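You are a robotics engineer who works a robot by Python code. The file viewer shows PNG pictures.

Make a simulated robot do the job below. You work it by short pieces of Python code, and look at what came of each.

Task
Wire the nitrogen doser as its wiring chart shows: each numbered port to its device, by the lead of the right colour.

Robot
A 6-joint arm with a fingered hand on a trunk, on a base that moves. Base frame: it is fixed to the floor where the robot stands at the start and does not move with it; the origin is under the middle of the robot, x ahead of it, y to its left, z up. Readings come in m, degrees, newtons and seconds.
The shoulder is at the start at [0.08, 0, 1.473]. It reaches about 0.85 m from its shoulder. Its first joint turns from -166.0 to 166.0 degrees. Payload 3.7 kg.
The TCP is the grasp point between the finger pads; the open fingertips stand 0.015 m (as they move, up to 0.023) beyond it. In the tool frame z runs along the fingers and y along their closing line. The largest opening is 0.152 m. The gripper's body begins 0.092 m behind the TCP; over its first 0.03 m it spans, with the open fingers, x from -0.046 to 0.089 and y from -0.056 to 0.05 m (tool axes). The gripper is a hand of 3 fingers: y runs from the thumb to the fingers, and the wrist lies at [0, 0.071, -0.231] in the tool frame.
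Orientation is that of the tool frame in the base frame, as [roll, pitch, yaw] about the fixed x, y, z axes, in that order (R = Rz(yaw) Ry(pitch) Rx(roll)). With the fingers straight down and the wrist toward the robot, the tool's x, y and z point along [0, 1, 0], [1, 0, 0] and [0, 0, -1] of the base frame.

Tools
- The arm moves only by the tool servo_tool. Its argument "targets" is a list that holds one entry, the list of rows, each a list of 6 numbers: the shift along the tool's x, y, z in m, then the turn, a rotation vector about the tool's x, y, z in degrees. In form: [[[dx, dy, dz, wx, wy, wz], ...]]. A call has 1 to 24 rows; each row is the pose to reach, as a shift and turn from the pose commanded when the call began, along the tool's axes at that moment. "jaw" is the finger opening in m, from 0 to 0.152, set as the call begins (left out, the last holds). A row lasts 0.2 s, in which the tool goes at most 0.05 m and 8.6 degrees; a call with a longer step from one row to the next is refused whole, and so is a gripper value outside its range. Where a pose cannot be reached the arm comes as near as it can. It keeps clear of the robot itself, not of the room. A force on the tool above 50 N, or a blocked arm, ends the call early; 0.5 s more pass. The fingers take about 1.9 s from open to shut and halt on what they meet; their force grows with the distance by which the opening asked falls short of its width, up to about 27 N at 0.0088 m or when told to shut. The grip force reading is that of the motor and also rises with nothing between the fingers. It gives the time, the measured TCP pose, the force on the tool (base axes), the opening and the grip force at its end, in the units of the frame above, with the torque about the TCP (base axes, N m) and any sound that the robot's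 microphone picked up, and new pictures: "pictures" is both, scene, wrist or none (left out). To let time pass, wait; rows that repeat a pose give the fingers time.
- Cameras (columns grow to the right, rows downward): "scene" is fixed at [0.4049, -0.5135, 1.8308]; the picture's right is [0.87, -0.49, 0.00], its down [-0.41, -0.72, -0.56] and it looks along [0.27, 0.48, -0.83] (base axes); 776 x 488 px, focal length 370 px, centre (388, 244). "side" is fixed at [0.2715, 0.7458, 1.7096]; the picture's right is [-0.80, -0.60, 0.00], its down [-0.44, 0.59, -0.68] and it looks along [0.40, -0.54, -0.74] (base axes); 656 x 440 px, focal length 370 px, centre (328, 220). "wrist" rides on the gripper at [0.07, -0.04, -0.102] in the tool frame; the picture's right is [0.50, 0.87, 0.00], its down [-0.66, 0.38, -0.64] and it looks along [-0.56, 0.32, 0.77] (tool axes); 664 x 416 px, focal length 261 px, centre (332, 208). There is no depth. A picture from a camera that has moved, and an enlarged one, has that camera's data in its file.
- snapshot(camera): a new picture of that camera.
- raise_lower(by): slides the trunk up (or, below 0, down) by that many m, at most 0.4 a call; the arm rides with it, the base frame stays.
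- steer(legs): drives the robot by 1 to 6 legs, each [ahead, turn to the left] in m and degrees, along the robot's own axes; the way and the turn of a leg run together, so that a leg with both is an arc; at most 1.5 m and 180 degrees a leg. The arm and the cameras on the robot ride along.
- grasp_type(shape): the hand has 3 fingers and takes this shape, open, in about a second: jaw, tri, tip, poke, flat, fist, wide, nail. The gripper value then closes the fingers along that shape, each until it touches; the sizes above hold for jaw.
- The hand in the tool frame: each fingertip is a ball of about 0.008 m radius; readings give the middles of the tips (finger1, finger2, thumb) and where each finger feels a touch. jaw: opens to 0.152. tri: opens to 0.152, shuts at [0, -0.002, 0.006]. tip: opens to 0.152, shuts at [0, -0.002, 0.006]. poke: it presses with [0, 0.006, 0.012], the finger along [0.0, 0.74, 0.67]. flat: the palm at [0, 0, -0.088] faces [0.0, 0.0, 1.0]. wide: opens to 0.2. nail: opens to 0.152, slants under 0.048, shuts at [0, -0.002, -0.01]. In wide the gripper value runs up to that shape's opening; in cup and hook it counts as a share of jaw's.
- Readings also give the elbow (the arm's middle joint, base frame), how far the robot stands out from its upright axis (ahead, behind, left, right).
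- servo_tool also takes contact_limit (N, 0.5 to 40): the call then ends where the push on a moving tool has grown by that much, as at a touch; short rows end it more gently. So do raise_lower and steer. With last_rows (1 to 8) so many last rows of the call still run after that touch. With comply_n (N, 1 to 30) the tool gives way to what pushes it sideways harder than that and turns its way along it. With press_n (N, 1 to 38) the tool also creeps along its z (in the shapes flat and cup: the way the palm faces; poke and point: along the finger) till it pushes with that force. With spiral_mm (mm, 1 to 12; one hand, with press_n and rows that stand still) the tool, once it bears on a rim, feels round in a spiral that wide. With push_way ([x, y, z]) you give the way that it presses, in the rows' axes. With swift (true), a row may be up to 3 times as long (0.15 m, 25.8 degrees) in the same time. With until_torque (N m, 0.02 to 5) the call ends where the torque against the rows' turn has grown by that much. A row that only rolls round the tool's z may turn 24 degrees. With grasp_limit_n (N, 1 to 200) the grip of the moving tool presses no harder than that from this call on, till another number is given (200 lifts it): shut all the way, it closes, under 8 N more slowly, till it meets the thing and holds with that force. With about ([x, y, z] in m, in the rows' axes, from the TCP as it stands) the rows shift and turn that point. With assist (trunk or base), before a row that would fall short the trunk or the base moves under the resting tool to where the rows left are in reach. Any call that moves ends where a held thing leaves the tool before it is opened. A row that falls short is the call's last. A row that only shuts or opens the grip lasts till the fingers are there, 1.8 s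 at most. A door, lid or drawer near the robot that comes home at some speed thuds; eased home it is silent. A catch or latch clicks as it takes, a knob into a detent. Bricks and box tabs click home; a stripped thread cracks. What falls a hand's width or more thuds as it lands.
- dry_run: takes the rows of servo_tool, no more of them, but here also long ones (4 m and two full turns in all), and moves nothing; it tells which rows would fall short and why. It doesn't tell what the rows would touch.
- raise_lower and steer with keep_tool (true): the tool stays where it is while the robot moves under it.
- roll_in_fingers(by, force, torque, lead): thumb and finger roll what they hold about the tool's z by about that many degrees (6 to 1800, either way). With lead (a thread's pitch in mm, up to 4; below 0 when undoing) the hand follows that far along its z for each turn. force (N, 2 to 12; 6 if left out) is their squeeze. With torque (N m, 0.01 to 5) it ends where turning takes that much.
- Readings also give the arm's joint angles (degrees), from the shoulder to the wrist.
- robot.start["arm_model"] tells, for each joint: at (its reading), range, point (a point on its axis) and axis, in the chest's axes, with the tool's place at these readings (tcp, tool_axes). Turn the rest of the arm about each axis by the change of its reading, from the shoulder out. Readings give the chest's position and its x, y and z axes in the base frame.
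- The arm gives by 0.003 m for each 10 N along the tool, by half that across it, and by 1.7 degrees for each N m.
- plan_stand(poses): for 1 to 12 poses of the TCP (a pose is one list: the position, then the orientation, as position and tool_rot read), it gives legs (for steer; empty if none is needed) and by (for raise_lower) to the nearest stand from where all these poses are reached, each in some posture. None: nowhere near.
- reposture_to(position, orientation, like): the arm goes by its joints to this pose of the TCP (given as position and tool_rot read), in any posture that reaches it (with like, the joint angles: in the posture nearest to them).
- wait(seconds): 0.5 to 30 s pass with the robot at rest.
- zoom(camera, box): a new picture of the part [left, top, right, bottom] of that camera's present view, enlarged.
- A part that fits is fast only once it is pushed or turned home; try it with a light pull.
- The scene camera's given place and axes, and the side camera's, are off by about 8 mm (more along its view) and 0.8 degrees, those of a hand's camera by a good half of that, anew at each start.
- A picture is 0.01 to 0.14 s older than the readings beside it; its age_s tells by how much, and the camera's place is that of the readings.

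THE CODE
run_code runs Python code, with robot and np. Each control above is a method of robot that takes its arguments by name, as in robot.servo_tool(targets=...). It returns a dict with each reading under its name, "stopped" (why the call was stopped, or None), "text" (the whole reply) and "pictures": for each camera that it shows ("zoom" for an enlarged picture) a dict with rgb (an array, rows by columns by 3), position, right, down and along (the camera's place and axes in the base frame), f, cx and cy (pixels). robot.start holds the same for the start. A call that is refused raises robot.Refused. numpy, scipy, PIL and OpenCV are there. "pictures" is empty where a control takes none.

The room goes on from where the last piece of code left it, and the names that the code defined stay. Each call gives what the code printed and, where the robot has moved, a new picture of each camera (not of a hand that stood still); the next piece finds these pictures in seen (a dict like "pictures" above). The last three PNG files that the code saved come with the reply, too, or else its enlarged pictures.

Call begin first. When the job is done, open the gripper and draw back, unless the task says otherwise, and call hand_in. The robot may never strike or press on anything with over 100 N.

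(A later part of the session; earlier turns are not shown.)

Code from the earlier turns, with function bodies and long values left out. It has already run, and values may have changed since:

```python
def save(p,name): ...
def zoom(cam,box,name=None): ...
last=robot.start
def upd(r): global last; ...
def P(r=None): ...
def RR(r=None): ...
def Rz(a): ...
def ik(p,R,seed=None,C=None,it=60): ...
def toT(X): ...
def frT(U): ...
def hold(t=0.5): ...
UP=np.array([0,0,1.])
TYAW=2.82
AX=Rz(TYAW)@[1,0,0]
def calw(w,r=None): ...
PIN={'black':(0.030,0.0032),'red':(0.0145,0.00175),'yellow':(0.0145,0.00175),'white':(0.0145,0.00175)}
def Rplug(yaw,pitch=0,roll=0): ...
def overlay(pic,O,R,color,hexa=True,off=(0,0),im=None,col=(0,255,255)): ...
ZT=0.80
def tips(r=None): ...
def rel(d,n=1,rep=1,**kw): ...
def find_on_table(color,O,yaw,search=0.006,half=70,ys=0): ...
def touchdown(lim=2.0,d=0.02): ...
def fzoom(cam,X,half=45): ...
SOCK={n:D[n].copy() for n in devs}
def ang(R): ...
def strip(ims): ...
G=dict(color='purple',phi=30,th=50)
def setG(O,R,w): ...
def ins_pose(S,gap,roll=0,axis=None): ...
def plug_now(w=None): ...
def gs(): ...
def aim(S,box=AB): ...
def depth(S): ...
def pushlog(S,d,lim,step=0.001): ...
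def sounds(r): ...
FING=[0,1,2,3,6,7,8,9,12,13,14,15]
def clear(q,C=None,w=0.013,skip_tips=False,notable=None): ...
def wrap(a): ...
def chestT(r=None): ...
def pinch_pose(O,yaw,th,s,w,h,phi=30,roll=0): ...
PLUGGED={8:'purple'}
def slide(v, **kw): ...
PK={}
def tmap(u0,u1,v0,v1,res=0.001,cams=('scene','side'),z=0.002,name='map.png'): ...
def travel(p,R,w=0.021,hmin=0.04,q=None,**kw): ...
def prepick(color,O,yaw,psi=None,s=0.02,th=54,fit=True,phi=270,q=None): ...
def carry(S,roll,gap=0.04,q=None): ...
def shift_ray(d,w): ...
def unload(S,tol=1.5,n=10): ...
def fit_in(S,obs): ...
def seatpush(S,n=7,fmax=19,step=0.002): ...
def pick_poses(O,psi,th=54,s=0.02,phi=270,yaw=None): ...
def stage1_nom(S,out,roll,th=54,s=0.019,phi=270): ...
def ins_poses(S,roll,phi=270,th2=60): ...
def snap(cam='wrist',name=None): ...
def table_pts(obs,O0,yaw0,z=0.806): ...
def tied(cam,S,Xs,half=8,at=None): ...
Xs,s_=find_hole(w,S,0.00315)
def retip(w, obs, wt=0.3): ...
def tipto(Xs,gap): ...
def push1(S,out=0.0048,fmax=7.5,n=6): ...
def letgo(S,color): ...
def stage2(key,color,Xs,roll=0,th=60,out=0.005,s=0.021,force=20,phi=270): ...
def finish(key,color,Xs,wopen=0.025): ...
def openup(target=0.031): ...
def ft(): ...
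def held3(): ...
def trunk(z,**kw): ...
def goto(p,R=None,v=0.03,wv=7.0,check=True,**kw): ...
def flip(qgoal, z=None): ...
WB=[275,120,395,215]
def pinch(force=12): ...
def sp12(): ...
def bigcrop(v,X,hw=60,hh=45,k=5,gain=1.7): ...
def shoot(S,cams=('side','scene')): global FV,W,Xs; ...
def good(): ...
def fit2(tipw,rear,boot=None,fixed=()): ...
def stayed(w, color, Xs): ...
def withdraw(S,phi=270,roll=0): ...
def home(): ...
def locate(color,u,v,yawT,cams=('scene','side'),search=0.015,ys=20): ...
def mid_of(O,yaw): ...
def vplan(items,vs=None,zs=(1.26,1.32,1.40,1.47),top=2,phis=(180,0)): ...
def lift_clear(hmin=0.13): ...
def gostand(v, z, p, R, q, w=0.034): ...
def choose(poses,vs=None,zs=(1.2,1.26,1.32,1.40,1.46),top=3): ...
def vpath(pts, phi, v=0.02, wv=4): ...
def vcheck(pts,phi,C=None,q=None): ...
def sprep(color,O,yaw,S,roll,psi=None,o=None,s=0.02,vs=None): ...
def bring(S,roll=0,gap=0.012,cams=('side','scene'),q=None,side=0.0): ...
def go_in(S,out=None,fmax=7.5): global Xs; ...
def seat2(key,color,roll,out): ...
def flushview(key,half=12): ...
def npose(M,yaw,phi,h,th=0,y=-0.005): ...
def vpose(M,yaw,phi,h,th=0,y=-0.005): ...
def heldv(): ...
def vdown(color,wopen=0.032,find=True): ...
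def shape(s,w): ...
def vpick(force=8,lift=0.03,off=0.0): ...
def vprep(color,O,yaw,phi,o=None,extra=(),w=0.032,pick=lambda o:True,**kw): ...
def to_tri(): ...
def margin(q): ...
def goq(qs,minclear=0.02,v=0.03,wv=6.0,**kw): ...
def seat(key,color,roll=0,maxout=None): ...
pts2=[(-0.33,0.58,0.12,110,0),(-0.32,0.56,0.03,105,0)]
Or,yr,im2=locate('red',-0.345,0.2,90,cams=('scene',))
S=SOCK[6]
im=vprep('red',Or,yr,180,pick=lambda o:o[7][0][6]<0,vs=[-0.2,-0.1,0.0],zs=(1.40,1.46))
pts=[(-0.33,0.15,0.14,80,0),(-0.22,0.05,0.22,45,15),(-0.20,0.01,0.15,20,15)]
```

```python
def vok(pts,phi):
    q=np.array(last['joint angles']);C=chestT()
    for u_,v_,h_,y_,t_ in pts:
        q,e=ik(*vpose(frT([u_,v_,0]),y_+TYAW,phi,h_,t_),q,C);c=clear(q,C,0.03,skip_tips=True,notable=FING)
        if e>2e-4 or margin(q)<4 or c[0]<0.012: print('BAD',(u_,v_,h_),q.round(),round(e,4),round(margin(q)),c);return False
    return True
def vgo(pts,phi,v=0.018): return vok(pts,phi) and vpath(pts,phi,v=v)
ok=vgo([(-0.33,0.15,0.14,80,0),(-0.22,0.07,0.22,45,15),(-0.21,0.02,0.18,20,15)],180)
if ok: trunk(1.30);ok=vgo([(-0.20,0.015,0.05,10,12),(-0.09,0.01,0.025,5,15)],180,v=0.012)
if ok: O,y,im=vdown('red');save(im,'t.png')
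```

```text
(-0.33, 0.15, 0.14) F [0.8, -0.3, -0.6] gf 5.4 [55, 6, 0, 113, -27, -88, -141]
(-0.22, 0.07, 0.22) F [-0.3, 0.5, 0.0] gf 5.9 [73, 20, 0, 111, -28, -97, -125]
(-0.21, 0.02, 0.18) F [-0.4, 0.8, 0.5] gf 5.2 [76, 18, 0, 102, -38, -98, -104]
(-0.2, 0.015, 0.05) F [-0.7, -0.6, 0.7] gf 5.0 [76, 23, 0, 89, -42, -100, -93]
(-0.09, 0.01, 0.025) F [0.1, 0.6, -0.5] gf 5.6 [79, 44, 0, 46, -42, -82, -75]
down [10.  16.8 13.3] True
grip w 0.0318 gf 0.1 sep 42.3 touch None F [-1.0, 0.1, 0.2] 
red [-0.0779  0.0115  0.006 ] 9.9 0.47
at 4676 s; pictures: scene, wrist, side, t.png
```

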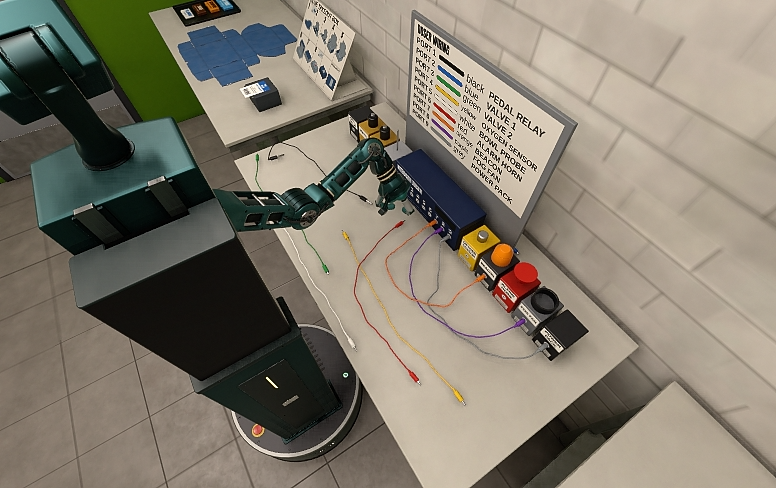

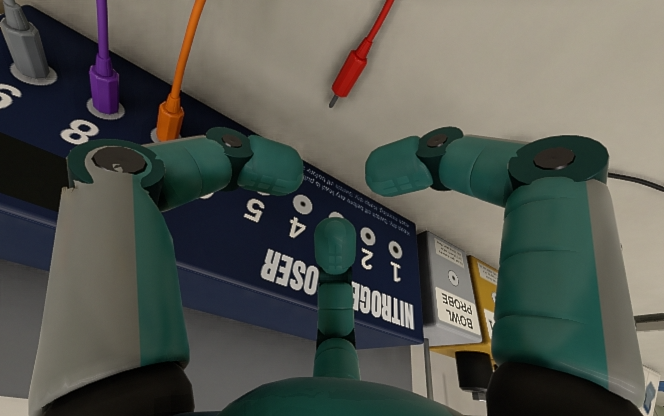

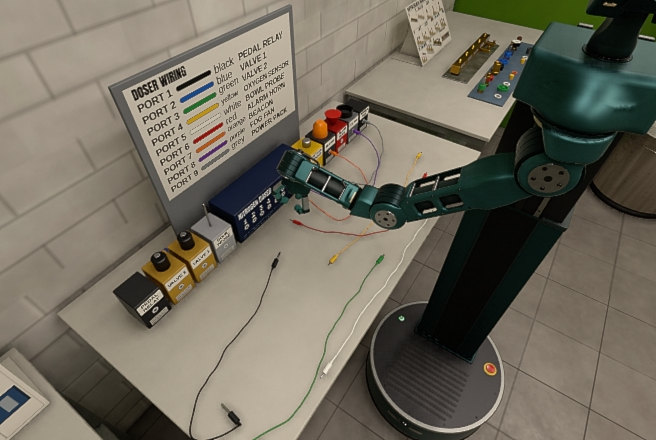

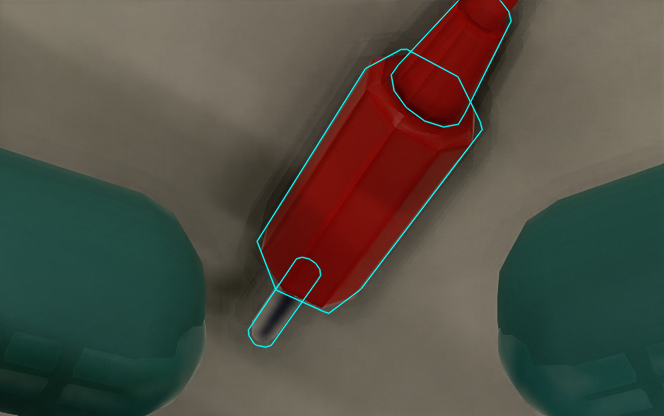

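```python
to_tri();im=sprep('red',O,y,S,-35)
if pinch(): print(bring(S,-18,cams=('side','scene'),side=0.008),last['joint angles'])
else: save(im,'t.png')
```

```text
(np.float64(24.4), np.float64(-0.667), np.float64(-0.3), 1.26, 25, 0.0417, 0.0004) [  56.   19.   80.  -83.  -34. -101.] [  61.   32.   44. -133.  -31.  -82.]
(np.float64(18.9), np.float64(-0.667), np.float64(0.1), 1.26, 19, 0.0417, 0.0004) [116.  14.  88.  75. -28. 109.] [114.  28.  52. 120. -35.  24.]
(np.float64(18.3), np.float64(-0.667), np.float64(0.1), 1.2, 20, 0.0315, 0.0004) [116.  16.  98.  55. -33. 131.] [114.  26.  69.  97. -30.  51.]
base [-0.663 -0.299 90.58 ] 
wrist fit: moved(a,l) [1.3 1.2] yaw 10.5 score 0.35
[56.9, 19.9, 0.0, 68.7, -99.4, -34.2, -81.3]
w 0.0077 gf 12.4 F [0.5, 0.8, 6.3] touch [1, 1, 1] [[11.2, 7.0, 4.6], [-11.5, 7.2, 5.2], [-0.1, -3.7, 4.2]] h [ 9.1  8.6 18.1]
w 0.007 gf 12.2 F [0.1, -0.8, -0.1] touch [1, 1, 1] [[11.4, 5.9, 4.4], [-11.5, 7.2, 5.2], [-0.1, -3.7, 4.2]] h [27.  25.5 34.9]
grip w 0.0069 gf 12.0 sep 23.0 touch [1, 1, 1] F [-0.9, -0.2, -0.1] 
grip w 0.0061 gf 11.6 sep 21.2 touch [1, 1, 1] F [-0.3, 0.6, 0.4] 
wrist hole 0.96 [ 0.  -1.1  0.7]
side hole score 0.97 [ 0.  -1.1  1. ]
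scene hole score 0.97 [ 0.  -1.3  1.2]
nominal tip px [[269.0, 106.0], [452.0, 297.0], [185.0, 299.0]]
True [62.4, 25.7, 0.0, 64.6, -97.3, -27.2, -101.9]
at 4705 s; pictures: scene, wrist, side, v0.png, v1.png, v2.png
```

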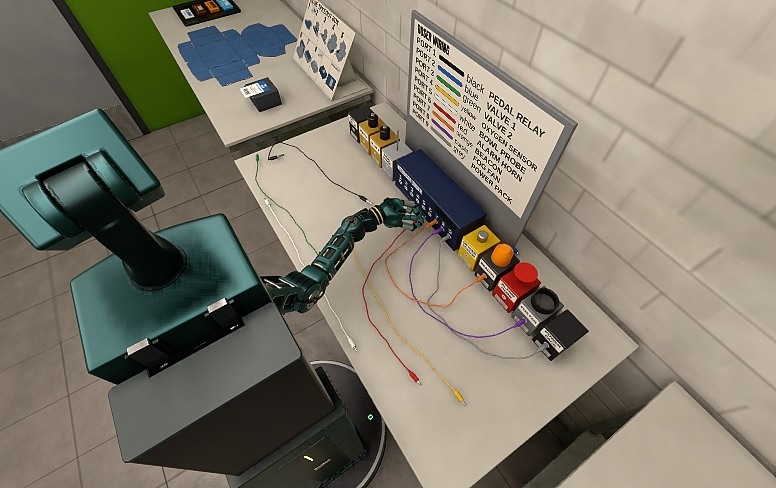

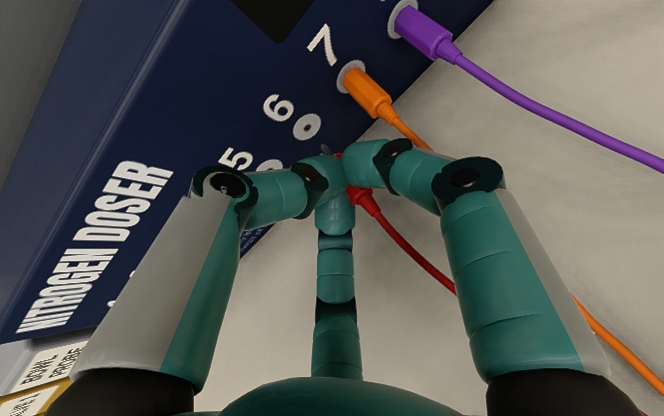

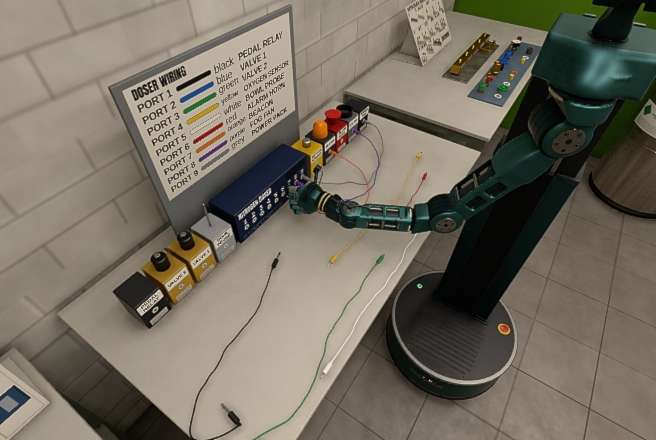

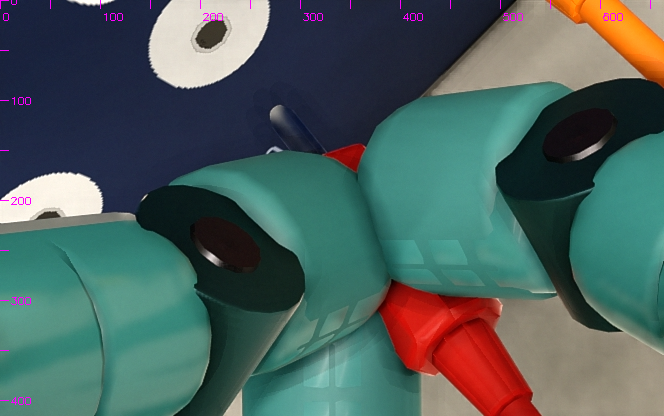

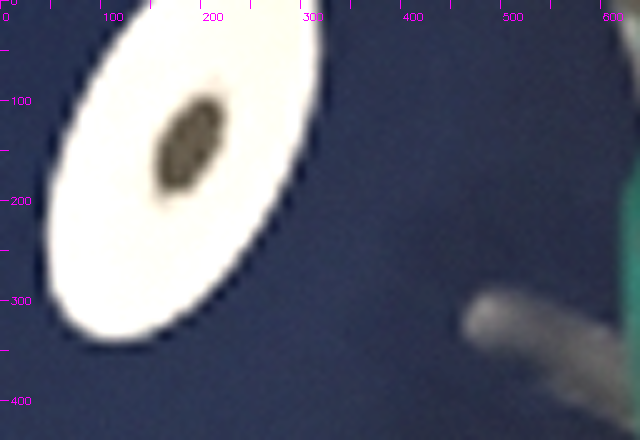

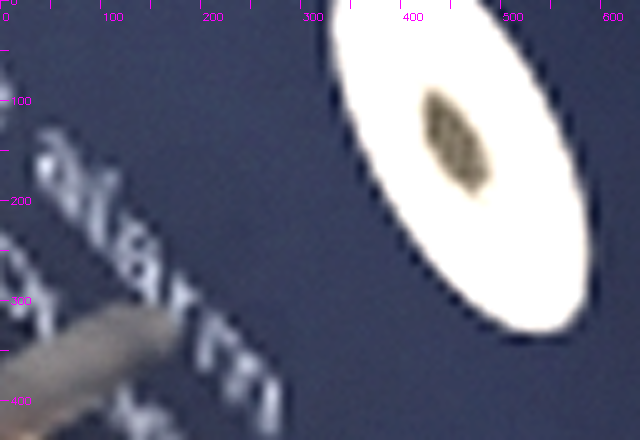

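```python
def push1(S,out=0.0048,fmax=7.5,n=6):
    for i in range(n):
        r=pushlog(S,0.0015,5)
        if sounds(r): print(sounds(r))
        if -depth(S)<out or (np.array(r['contact_force'])@AX)<-fmax: break
    gs()
def go_in(S,out=0.0045,fmax=7.5,n=14):
    global Xs
    Lp=PIN[G['color']][0]
    goto(*ins_pose(Xs,0.006,G['roll']),v=0.004,wv=1.5);hold();gs()
    for k in range(3):
        e,g,s_,im0=aim(S)
        if s_<0.8: break
        O,R=plug_now();Xs=O+R[:,0]*Lp+e+g*AX
        if np.linalg.norm(e)<0.0005 or k==2: break
        rel(e,n=2,rep=2);hold()
    rel((e if s_>=0.8 else 0*e)+AX*(g-0.001),n=3,rep=1,contact_limit=3)
    push1(Xs,out=out,fmax=fmax,n=n)
    w=calw(zoom('wrist',WB));return [im0,overlay(w,*plug_now(w),G['color'])]
ov=fit2((275,110),(463,340),(516,406),fixed=[(0,466,316),(1,172,322)])
ims=go_in(S,out=0.0055,fmax=6.5);save(strip([ov]+ims),'t.png')
```

```text
res [ 0.2 -0.1 -0.6 -0.5  1.   1.1 -0.1  0.   0.3 -0.2 -0.4 -0.2  1.5] yaw,pitch [ 4.6 -3.4] lat,up,skew,s [  0.6   4.9   4.5 -18.4]
grip w 0.005 gf 12.1 sep 19.9 touch [1, 1, 1] F [0.0, 0.0, -0.9] 
aim: hole score 0.95 seen-nominal [-0.  -0.7 -0.3] gap 4.8 err(l,up) [-0.19 -1.25] axis [3.  0.1]
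aim: hole score 0.96 seen-nominal [ 0.  -0.4 -0.1] gap 4.9 err(l,up) [-0.37  0.5 ] axis [2.9 0.2]
aim: hole score 0.96 seen-nominal [ 0.  -0.4 -0.1] gap 4.9 err(l,up) [-0.37  0.5 ] axis [2.9 0.2]
front-to-face 13.6 F(a,l,u) [ 0.4 -0.2 -0.4] w 0.0058 12.1 {} 
front-to-face 13.0 F(a,l,u) [-0.7  0.8 -0.9] w 0.0058 12.0 {} 
front-to-face 11.0 F(a,l,u) [-1.5 -0.7 -1.1] w 0.0058 12.1 {} 
front-to-face 11.1 F(a,l,u) [-3.  -1.7 -0.8] w 0.0057 11.7 {} 
front-to-face 8.3 F(a,l,u) [-3.9 -0.4 -1.4] w 0.0058 11.5 {} 
front-to-face 6.7 F(a,l,u) [-3.2 -0.4 -0.9] w 0.0058 12.1 {} 
front-to-face 7.0 F(a,l,u) [-3.8  1.2 -0.6] w 0.0058 12.0 {} 
front-to-face 6.7 F(a,l,u) [-5.  -0.5 -0.2] w 0.006 12.1 {} 
front-to-face 5.6 F(a,l,u) [-7.9 -0.9  1. ] w 0.0066 12.2 {} 
grip w 0.0066 gf 12.2 sep 19.9 touch [1, 1, 1] F [-7.8, -1.3, 1.0]
at 4721 s; pictures: scene, wrist, side, t.png
```

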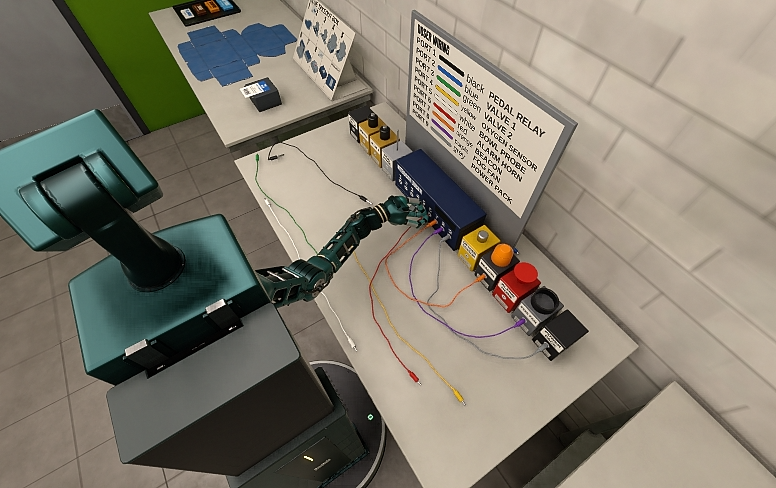

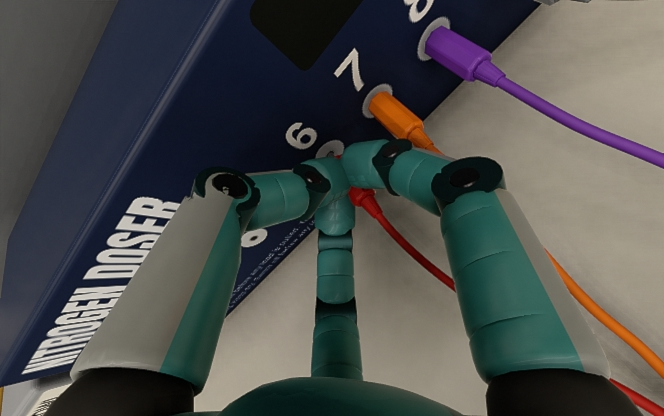

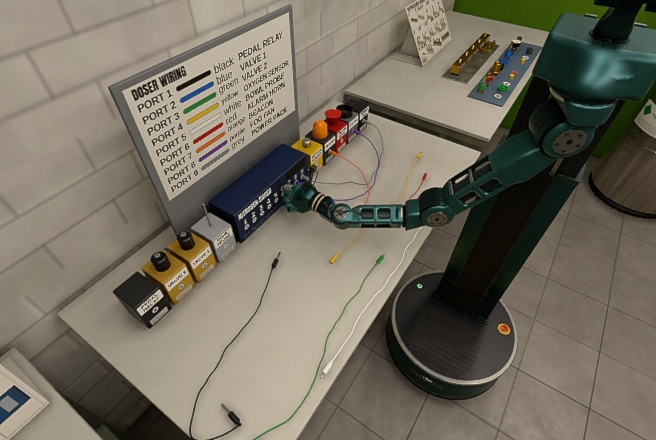

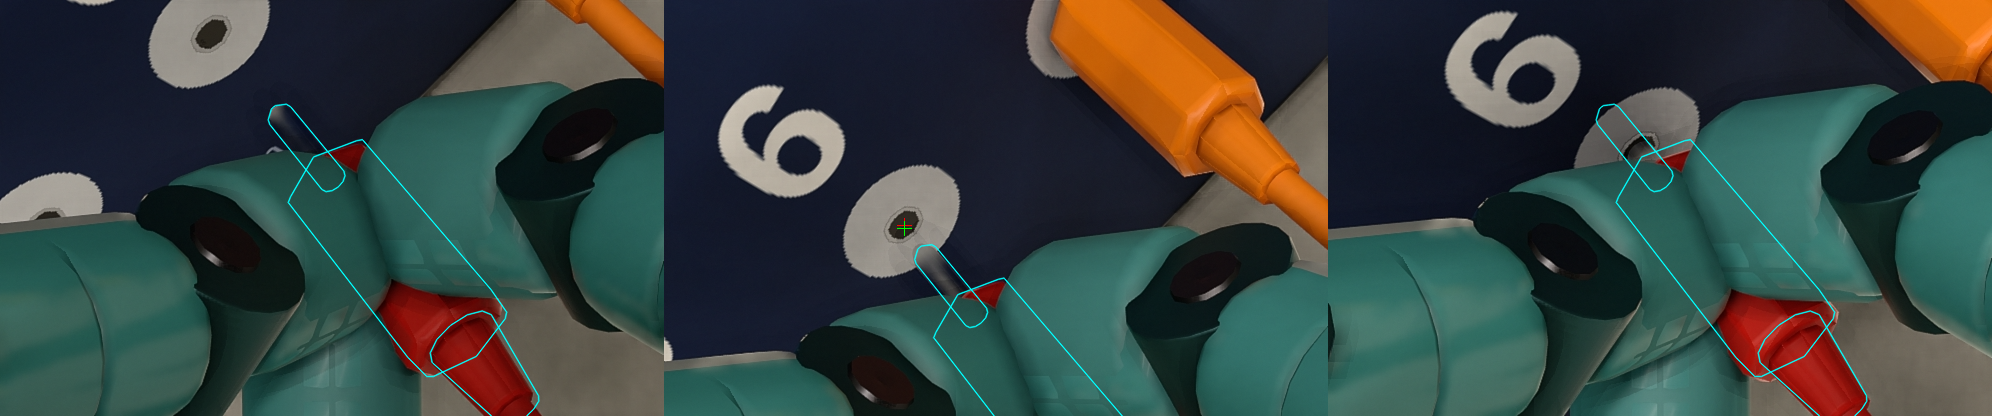

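```python
def seat(key,color,roll=0,maxout=0.009):
    w=letgo(Xs,color);out,sc_=stayed(w,color,Xs);ims=[overlay(w,Xs-AX*out,Rplug(TYAW),color)];ok=False
    if sc_>0.15 and out<=maxout:
        ok,im=seat2(key,color,roll,min(out,maxout-0.002));ims.append(im)
    save(strip(ims),'t.png');return ok
ok=seat(6,'red',-37);print(ok,last['joint angles'])
```

```text
grip w 0.0062 gf 12.3 sep 19.9 touch [1, 1, 1] F [-0.9, 0.5, 0.5] 
grip w 0.0131 gf 0.1 sep 26.4 touch [1, 1, 0] F [-0.5, 0.2, -0.4] 
grip w 0.0128 gf 0.1 sep 24.3 touch [1, 1, 0] F [0.6, 0.3, 0.3] 
grip w 0.0212 gf 0.0 sep 32.6 touch None F [0.4, 0.5, 0.4] 
out 7.5 score 0.60
clear (0.0107, 'doser', 12) (2.3, 5.5, 8.6)
grip w 0.0212 gf 0.1 sep 32.6 touch None F [0.0, 0.4, 0.3] 
grip w 0.0174 gf 7.7 sep 23.5 touch [1, 1, 1] F [0.9, 1.7, 0.5] 
grip w 0.0173 gf 20.0 sep 22.4 touch [1, 1, 1] F [1.2, 1.7, 2.1] 
[[-33.5, -11.6, 3.0], [-33.5, 5.8, -11.1], [-23.8, 6.1, 9.6]]
[-29.9   0.1   0.9] F [-2.   1.2  0.8] w 0.0179 20.2 [1, 1, 1] [] 
[-29.9  -0.    0.3] F [-5.   1.   1.2] w 0.0182 20.0 [1, 1, 1] [] 
[-28.5   1.1   2.1] F [-8.2  0.6  2.6] w 0.0182 19.8 [1, 1, 1] [] 
[-28.    1.4   2. ] F [-7.9  0.7  3.1] w 0.0182 19.9 [1, 1, 1] [] 
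[-27.8   1.5  -0.9] F [-12.4   0.6   2.4] w 0.0183 19.8 [1, 1, 1] [] 
[-23.2  -0.4   0.1] F [-8.4  0.9  2.2] w 0.0183 19.7 [1, 1, 1] ['heard: snap'] 
press [-22.8  -0.8   0.1] [-12.7   0.7   3.7] []
pull [-26.2  -0.4   0.6] [3.7 1.7 1.6]
grip w 0.0243 gf 0.0 sep 25.6 touch None F [0.0, -0.8, -0.6] 
True [62.7, 31.4, 0.0, 45.4, -133.1, -30.1, -83.3]
at 4746 s; pictures: scene, wrist, side, t.png
```

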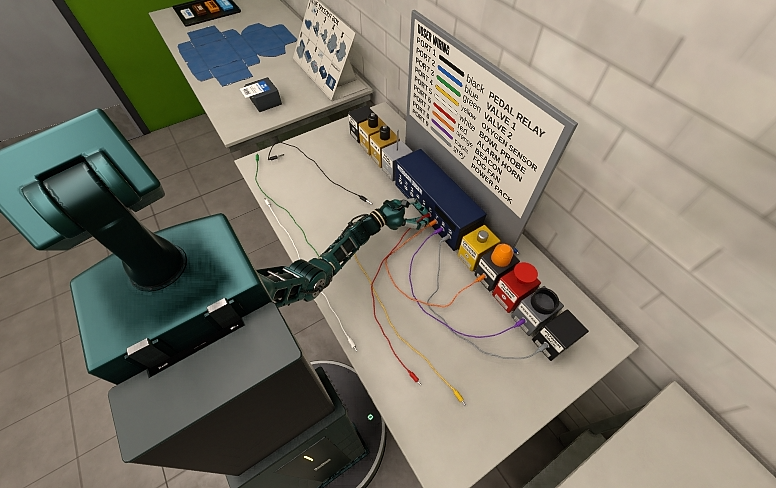

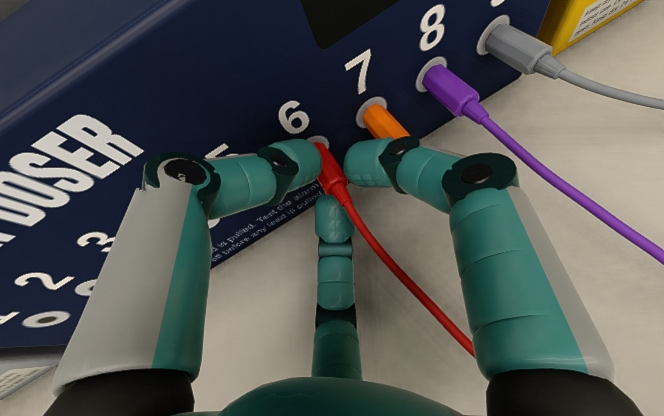

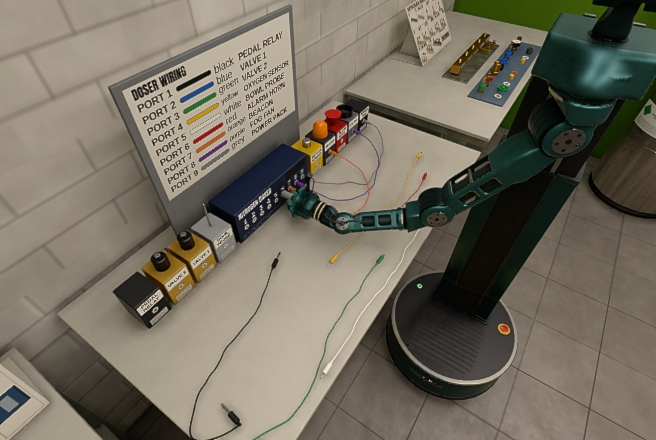

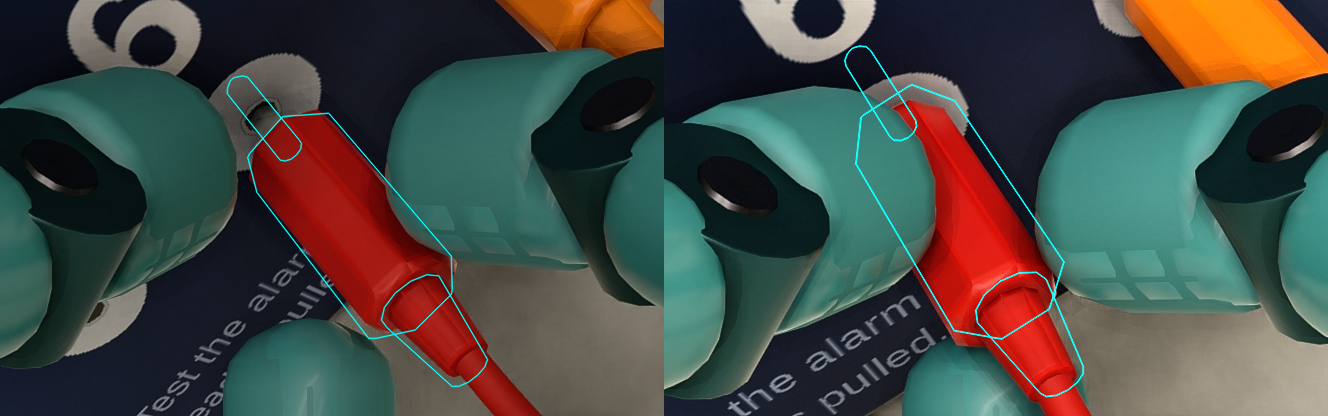

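```python
withdraw(Xs,270,-37);rel(UP*0.06-AX*0.05,n=4)
def flushview(key,half=12,k=2):
    ims=[]
    for cam in ('side','scene'):
        v=bigcrop(fzoom(cam,SOCK[key]-AX*0.015,half),SOCK[key]-AX*0.016,hw=150,hh=100,k=k,gain=1.3);ims.append(overlay(v,SOCK[key],Rplug(TYAW),PLUGGED[key]))
    return strip(ims)
save(flushview(6),'t.png')
```

```text
grip w 0.0262 gf 0.0 sep 37.3 touch None F [0.2, -0.2, -0.1] 
F [0.5, -0.9, -0.4] None
at 4751 s; pictures: scene, wrist, side, t.png
```

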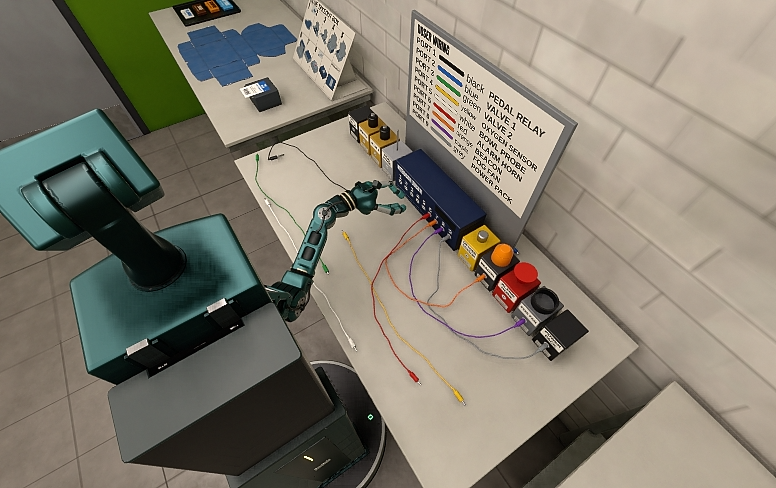

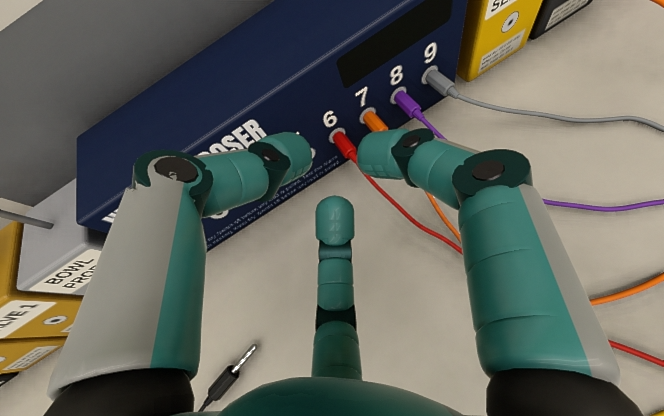

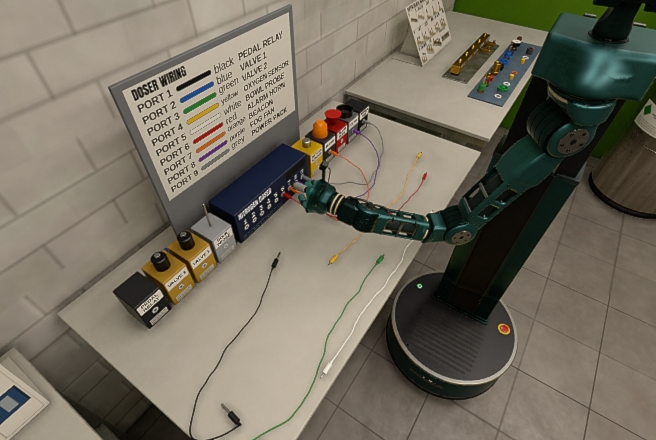

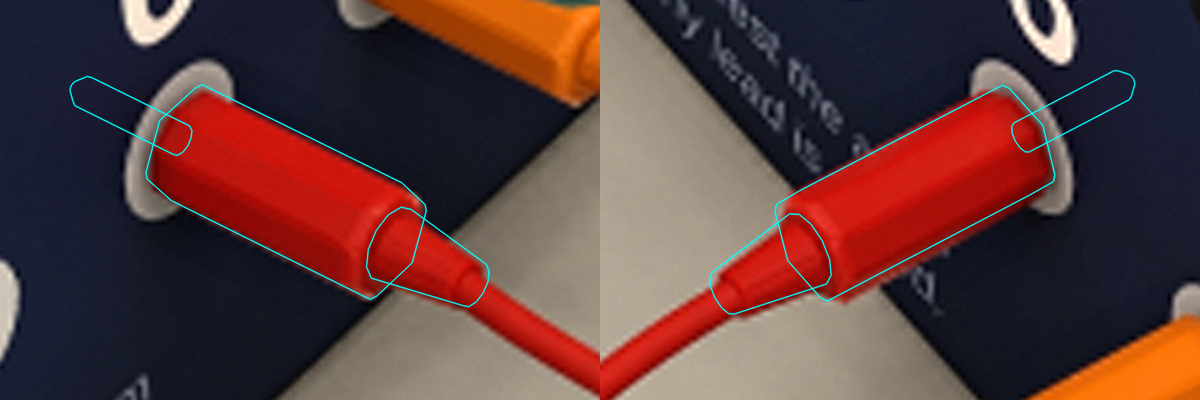

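```python
S=SOCK['horn']
Or2,yr2,im3=locate('red',-0.342,-0.452,-80,cams=('scene',))
im=vprep('red',Or2,yr2,0,pick=lambda o:o[7][0][6]>0 and o[7][0][0]<123,vs=[-0.5,-0.45,-0.4,-0.35],zs=(1.40,1.46));save(im,'t.png')
print(vpick(),last['joint angles'])
```

```text
scene [ 0.613  -0.3342  0.806 ] -78.7 0.41
red [-0.3432 -0.4564  0.006 ] -78.7
(np.float64(23.9), np.float64(-0.663), -0.45, 1.46, 24, 0.1755) [110.  -7.   0. 101.  20. -59. 148.]
via QT
base [-0.667 -0.446 89.48 ] 
wrist fit [-0.3 -0.5] -79.0 0.52
w 0.0167 gf 7.9 F [-0.5, 1.1, 2.7] touch [1, 1, 1] [[11.3, 6.9, -12.6], [-13.5, 7.0, -10.8], [0.4, -17.2, -10.9]] h [9.6 7.8 7.9]
w 0.0165 gf 7.9 F [0.0, -0.7, 0.1] touch [1, 1, 1] [[12.7, 7.0, -10.7], [-13.5, 7.0, -10.8], [0.4, -17.2, -10.9]] h [37.1 37.2 37.3]
True [108.2, -5.8, 0.0, 90.8, 22.4, -50.4, 143.7]
at 4785 s; pictures: scene, wrist, side, t.png
```

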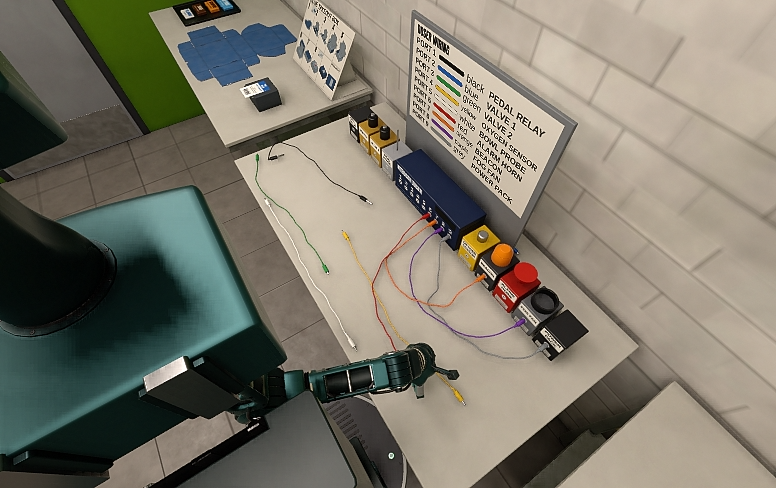

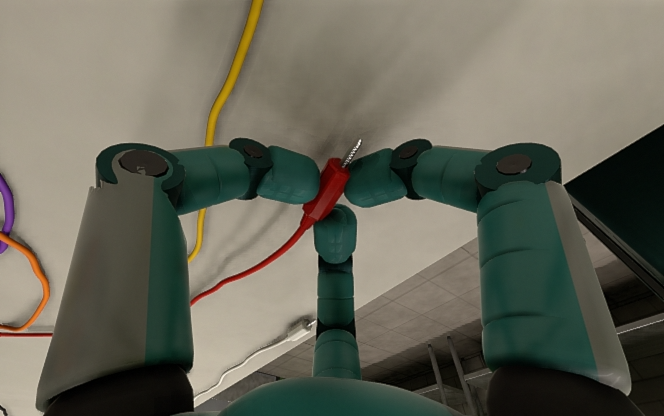

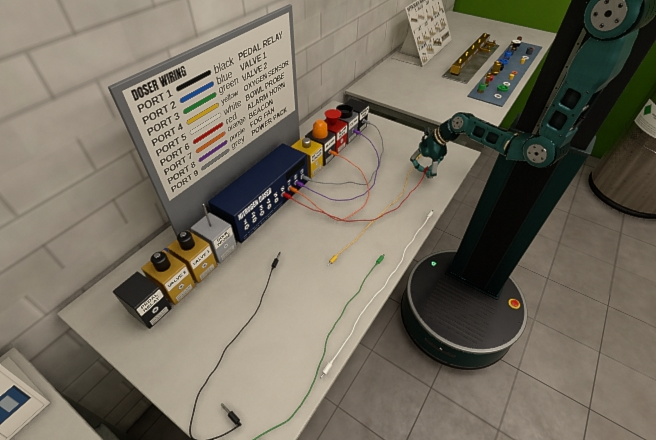

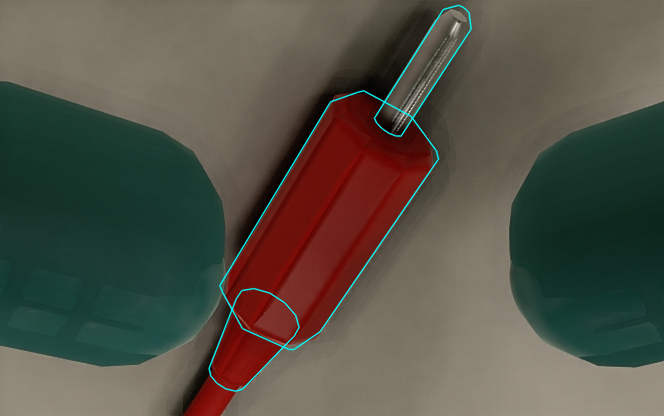

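```python
ok=vgo([(-0.31,-0.45,0.18,-65,8),(-0.22,-0.46,0.22,-45,15)],0)
if ok:
    slide(-0.68,keep_tool=True);ft();print(toT(P()));ok=heldv()
if ok: ok=vgo([(-0.19,-0.425,0.17,-15,15)],0)
if ok: trunk(1.33);ok=vgo([(-0.17,-0.41,0.04,-5,15),(-0.09,-0.405,0.025,0,18)],0,v=0.012)
if ok: O,y,im=vdown('red');save(im,'t.png')
```

```text
(-0.31, -0.45, 0.18) F [0.0, 0.0, 0.9] gf 8.1 [107, 0, 0, 116, 21, -81, 138]
(-0.22, -0.46, 0.22) F [-0.1, -0.3, -0.8] gf 8.4 [106, 14, 0, 105, 28, -86, 120]
base [-0.664 -0.682 90.58 ] 
w 0.0161 gf 8.1 F [0.5, -0.7, -0.9] touch [1, 1, 1] [[12.7, 7.0, -10.7], [-13.5, 7.0, -10.8], [0.4, -17.2, -10.9]] h [223.4 216.7 220.5]
[-0.2233 -0.4645  0.2098]
(-0.19, -0.425, 0.17) F [-0.2, -0.2, 1.1] gf 7.6 [74, 21, 0, 83, 28, -72, 115]
(-0.17, -0.41, 0.04) F [0.5, -0.1, -0.5] gf 8.3 [75, 26, 0, 74, 33, -74, 104]
(-0.09, -0.405, 0.025) F [0.5, -0.4, 0.6] gf 8.3 [77, 46, 0, 34, 41, -59, 82]
down [17.3 11.1 13.9] True
grip w 0.0329 gf 0.1 sep 43.6 touch [0, 1, 0] F [-0.2, 0.2, 1.0] 
red [-0.0728 -0.4077  0.006 ] -0.8 0.49
at 4810 s; pictures: scene, wrist, side, t.png
```

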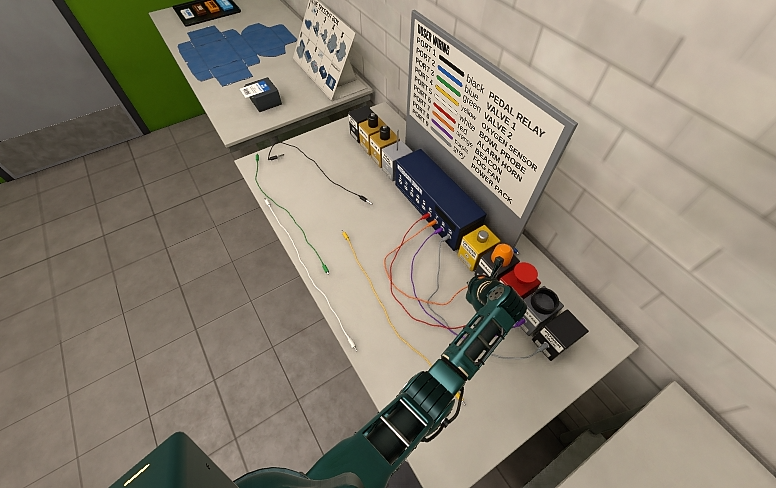

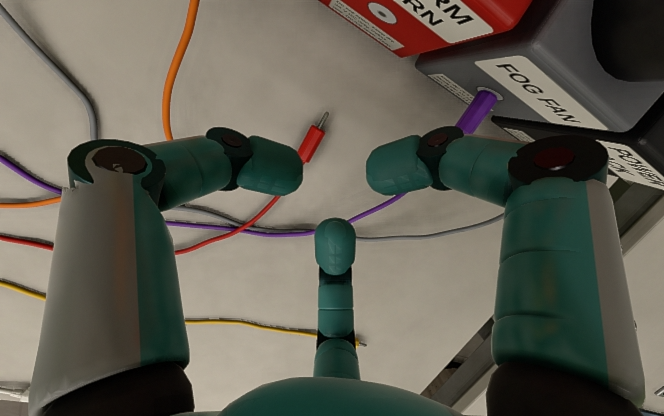

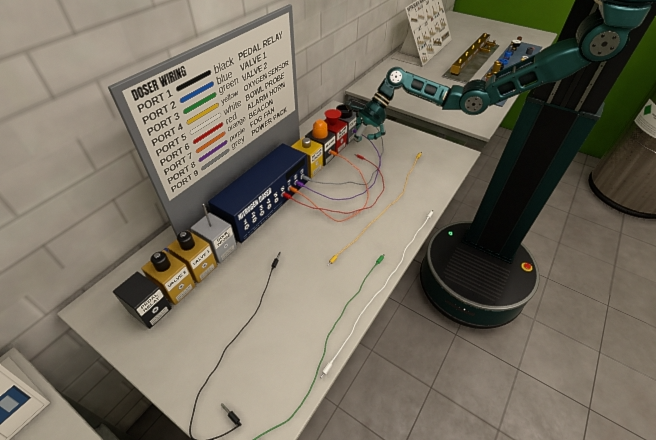

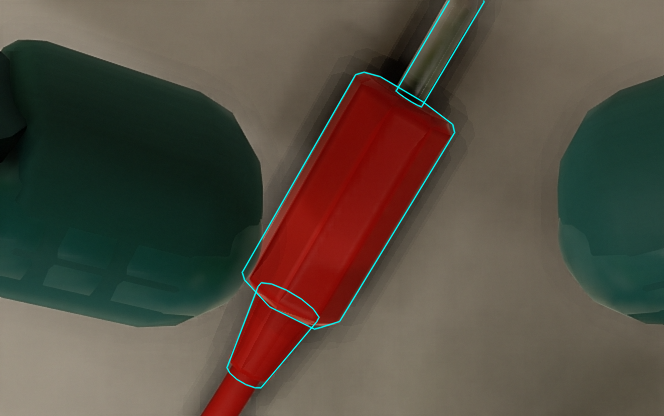

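```python
to_tri();im=sprep('red',O,y,S,0)
if pinch(): print(bring(S,0,cams=('side',)),last['joint angles'])
else: save(im,'t.png')
```

```text
(np.float64(26.2), np.float64(-0.664), np.float64(-0.8), 1.2, 27, 0.0443, 0.009) [  48.   31.   75.  -79.  -43. -108.] [  53.   42.   42. -113.  -41.  -69.]
(np.float64(20.9), np.float64(-0.664), np.float64(-0.68), 1.2, 21, 0.0349, 0.009) [  61.   19.   95.  -60.  -35. -127.] [ 65.  27.  70. -99. -26. -85.]
(np.float64(20.7), np.float64(-0.664), np.float64(-0.68), 1.26, 21, 0.0443, 0.009) [  61.   17.   84.  -79.  -30. -105.] [  65.   28.   54. -124.  -31.  -57.]
base [-0.664 -0.804 89.68 ] 
wrist fit: moved(a,l) [-1.1 -0.7] yaw 0.3 score 0.33
[47.1, 30.3, 0.0, 64.6, -90.5, -42.1, -93.2]
w 0.0028 gf 11.8 F [2.2, -0.3, 6.4] touch [1, 1, 1] [[10.9, 5.8, 6.0], [-12.1, 6.4, 4.5], [0.6, -2.5, 6.0]] h [10.  10.4 16.8]
w 0.0025 gf 12.0 F [0.2, 0.5, 0.2] touch None [[8.4, 4.7, 4.9], [-10.2, 5.8, 4.5], [0.1, -0.4, 4.2]] h [27.1 26.5 31.7]
at 4841 s; pictures: scene, wrist, side, t.png
```

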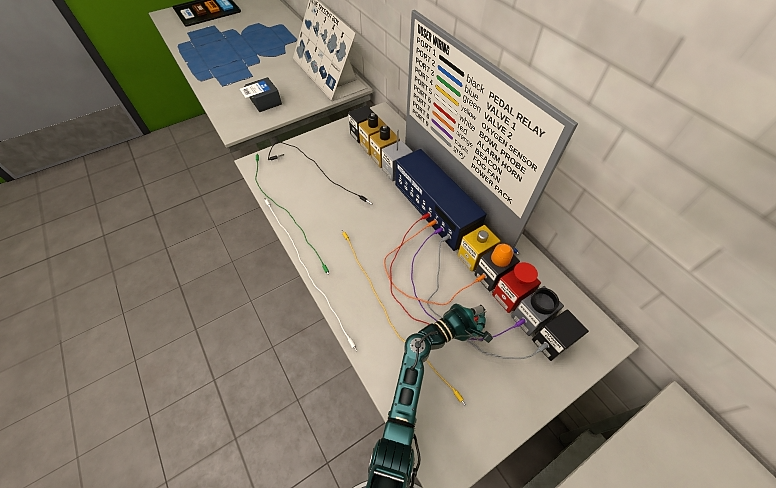

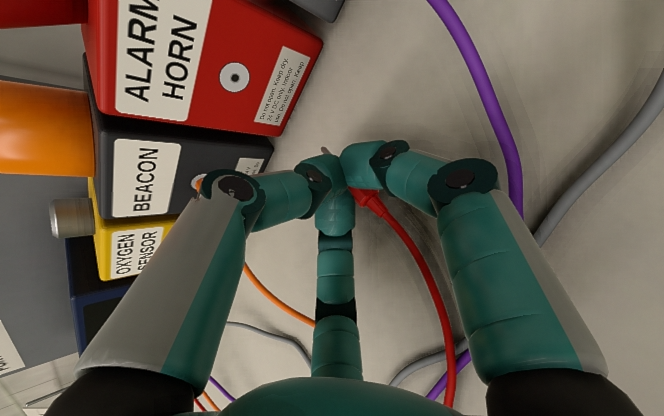

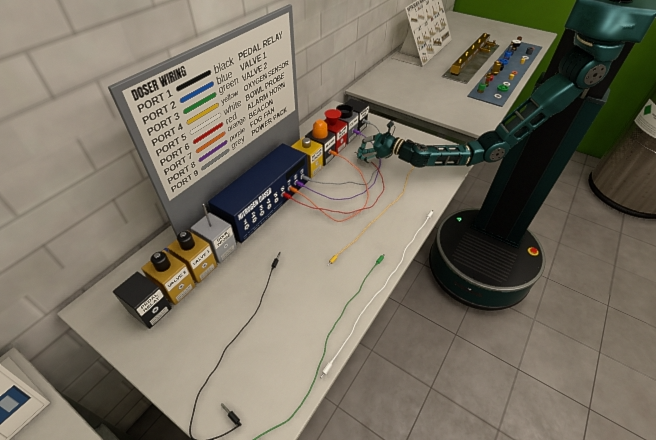

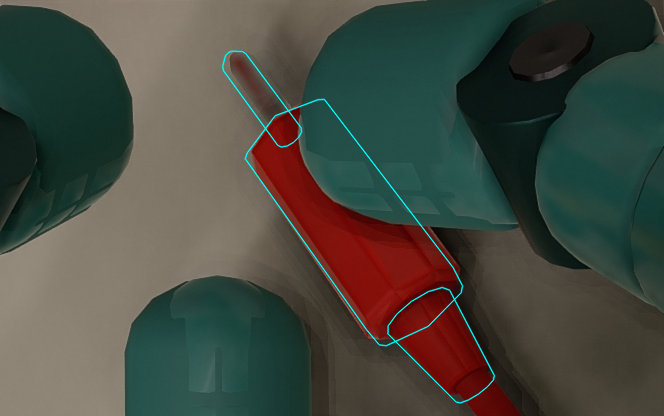

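```python
def putback(color):
    O0,R0=plug_now();yaw=ang(R0)[0];h=tips()[:2,2].min()-ZT
    if h>0.026: rel([0,0,-(h-0.024)],n=int(np.ceil((h-0.024)/0.008)))
    touchdown(1.2,0.011);O0=plug_now()[0];O0[2]=0.806
    rel([0,0,0.001],n=2,rep=3,jaw=0.024,grasp_limit_n=200);hold();rel([0,0,0.008],n=2);hold()
    O,y,sc_,im=find_on_table(color,O0,yaw,search=0.008,ys=20);print(toT(O).round(4),round(y,1),round(sc_,2));return O,y,im
def pinch(force=12,press=8):
    O,yaw,psi,s,w,th,rl=[PK[k] for k in ('O','yaw','psi','s','w','th','rl')]
    M=O-s*(Rz(yaw)@[1,0,0])
    goto(*pinch_pose(M,psi,th,0,w,0.015,270,0),v=0.015);touchdown(3,0.014)
    if w>0.023: rel([0,0,-0.0012],n=2,rep=2,jaw=0.021,grasp_limit_n=200)
    rel([0,0,-0.003],n=2,rep=2,jaw=0.017,grasp_limit_n=200)
    dn=[float(x) for x in RR().T@(-UP)]
    upd(robot.servo_tool(targets=[[[0]*6]*2],press_n=press,push_way=dn));ft()
    upd(robot.servo_tool(targets=[[[0]*6]*5],jaw=0.0,grasp_limit_n=force,press_n=press,push_way=dn));ft()
    rel([0,0,0.022],n=7);hold();ft()
    mid=tips()[:2].mean(0);setG(mid+(s-0.001)*(Rz(psi)@[1,0,0])-UP*0.0045,Rplug(psi),dict(p=P(),R=RR()))
    return good()
O,y,im=putback('red')
im=prepick('red',O,y,psi=TYAW+wrap(y-TYAW)-np.clip(wrap(y-TYAW),-7,7),q=np.array(last['joint angles']))
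if pinch(): print(bring(S,0,cams=('side',)),last['joint angles'])
else: save(im,'t.png')
```

```text
[-0.072 -0.407  0.006] 0.0 0.34
wrist fit: moved(a,l) [ 0.5 -0.8] yaw 0.2 score 0.34
w 0.0173 gf 0.0 F [-0.2, 0.4, 4.8] touch [1, 1, 0] [[14.9, 8.2, 5.6], [-13.2, 7.5, 6.0], [0.6, -16.2, 6.0]] h [ 9.1  9.6 28.8]
w 0.0045 gf 12.1 F [-0.5, -0.5, 8.6] touch [1, 1, 1] [[11.7, 7.9, 4.6], [-11.2, 5.8, 5.7], [0.5, -4.3, 5.0]] h [ 8.6  9.7 18.3]
w 0.0041 gf 12.4 F [0.5, -0.3, 0.3] touch [1, 0, 0] [[10.6, 5.2, 4.8], [-10.9, 5.2, 4.5], [-0.5, -0.5, 3.1]] h [27.3 27.4 32.9]
grip w 0.0041 gf 12.1 sep 21.5 touch [1, 0, 0] F [0.1, 0.0, -0.4] 
grip w 0.0041 gf 11.7 sep 21.5 touch [1, 0, 0] F [0.1, 0.4, -0.8] 
wrist hole 0.95 [ 0.  -0.2 -1.6]
side hole score 0.97 [ 0.  0. -1.]
nominal tip px [[258.0, 103.0], [421.0, 249.0]]
True [50.1, 38.5, 0.0, 55.8, -91.4, -39.6, -91.7]
at 4861 s; pictures: scene, wrist, side, v0.png, v1.png
```

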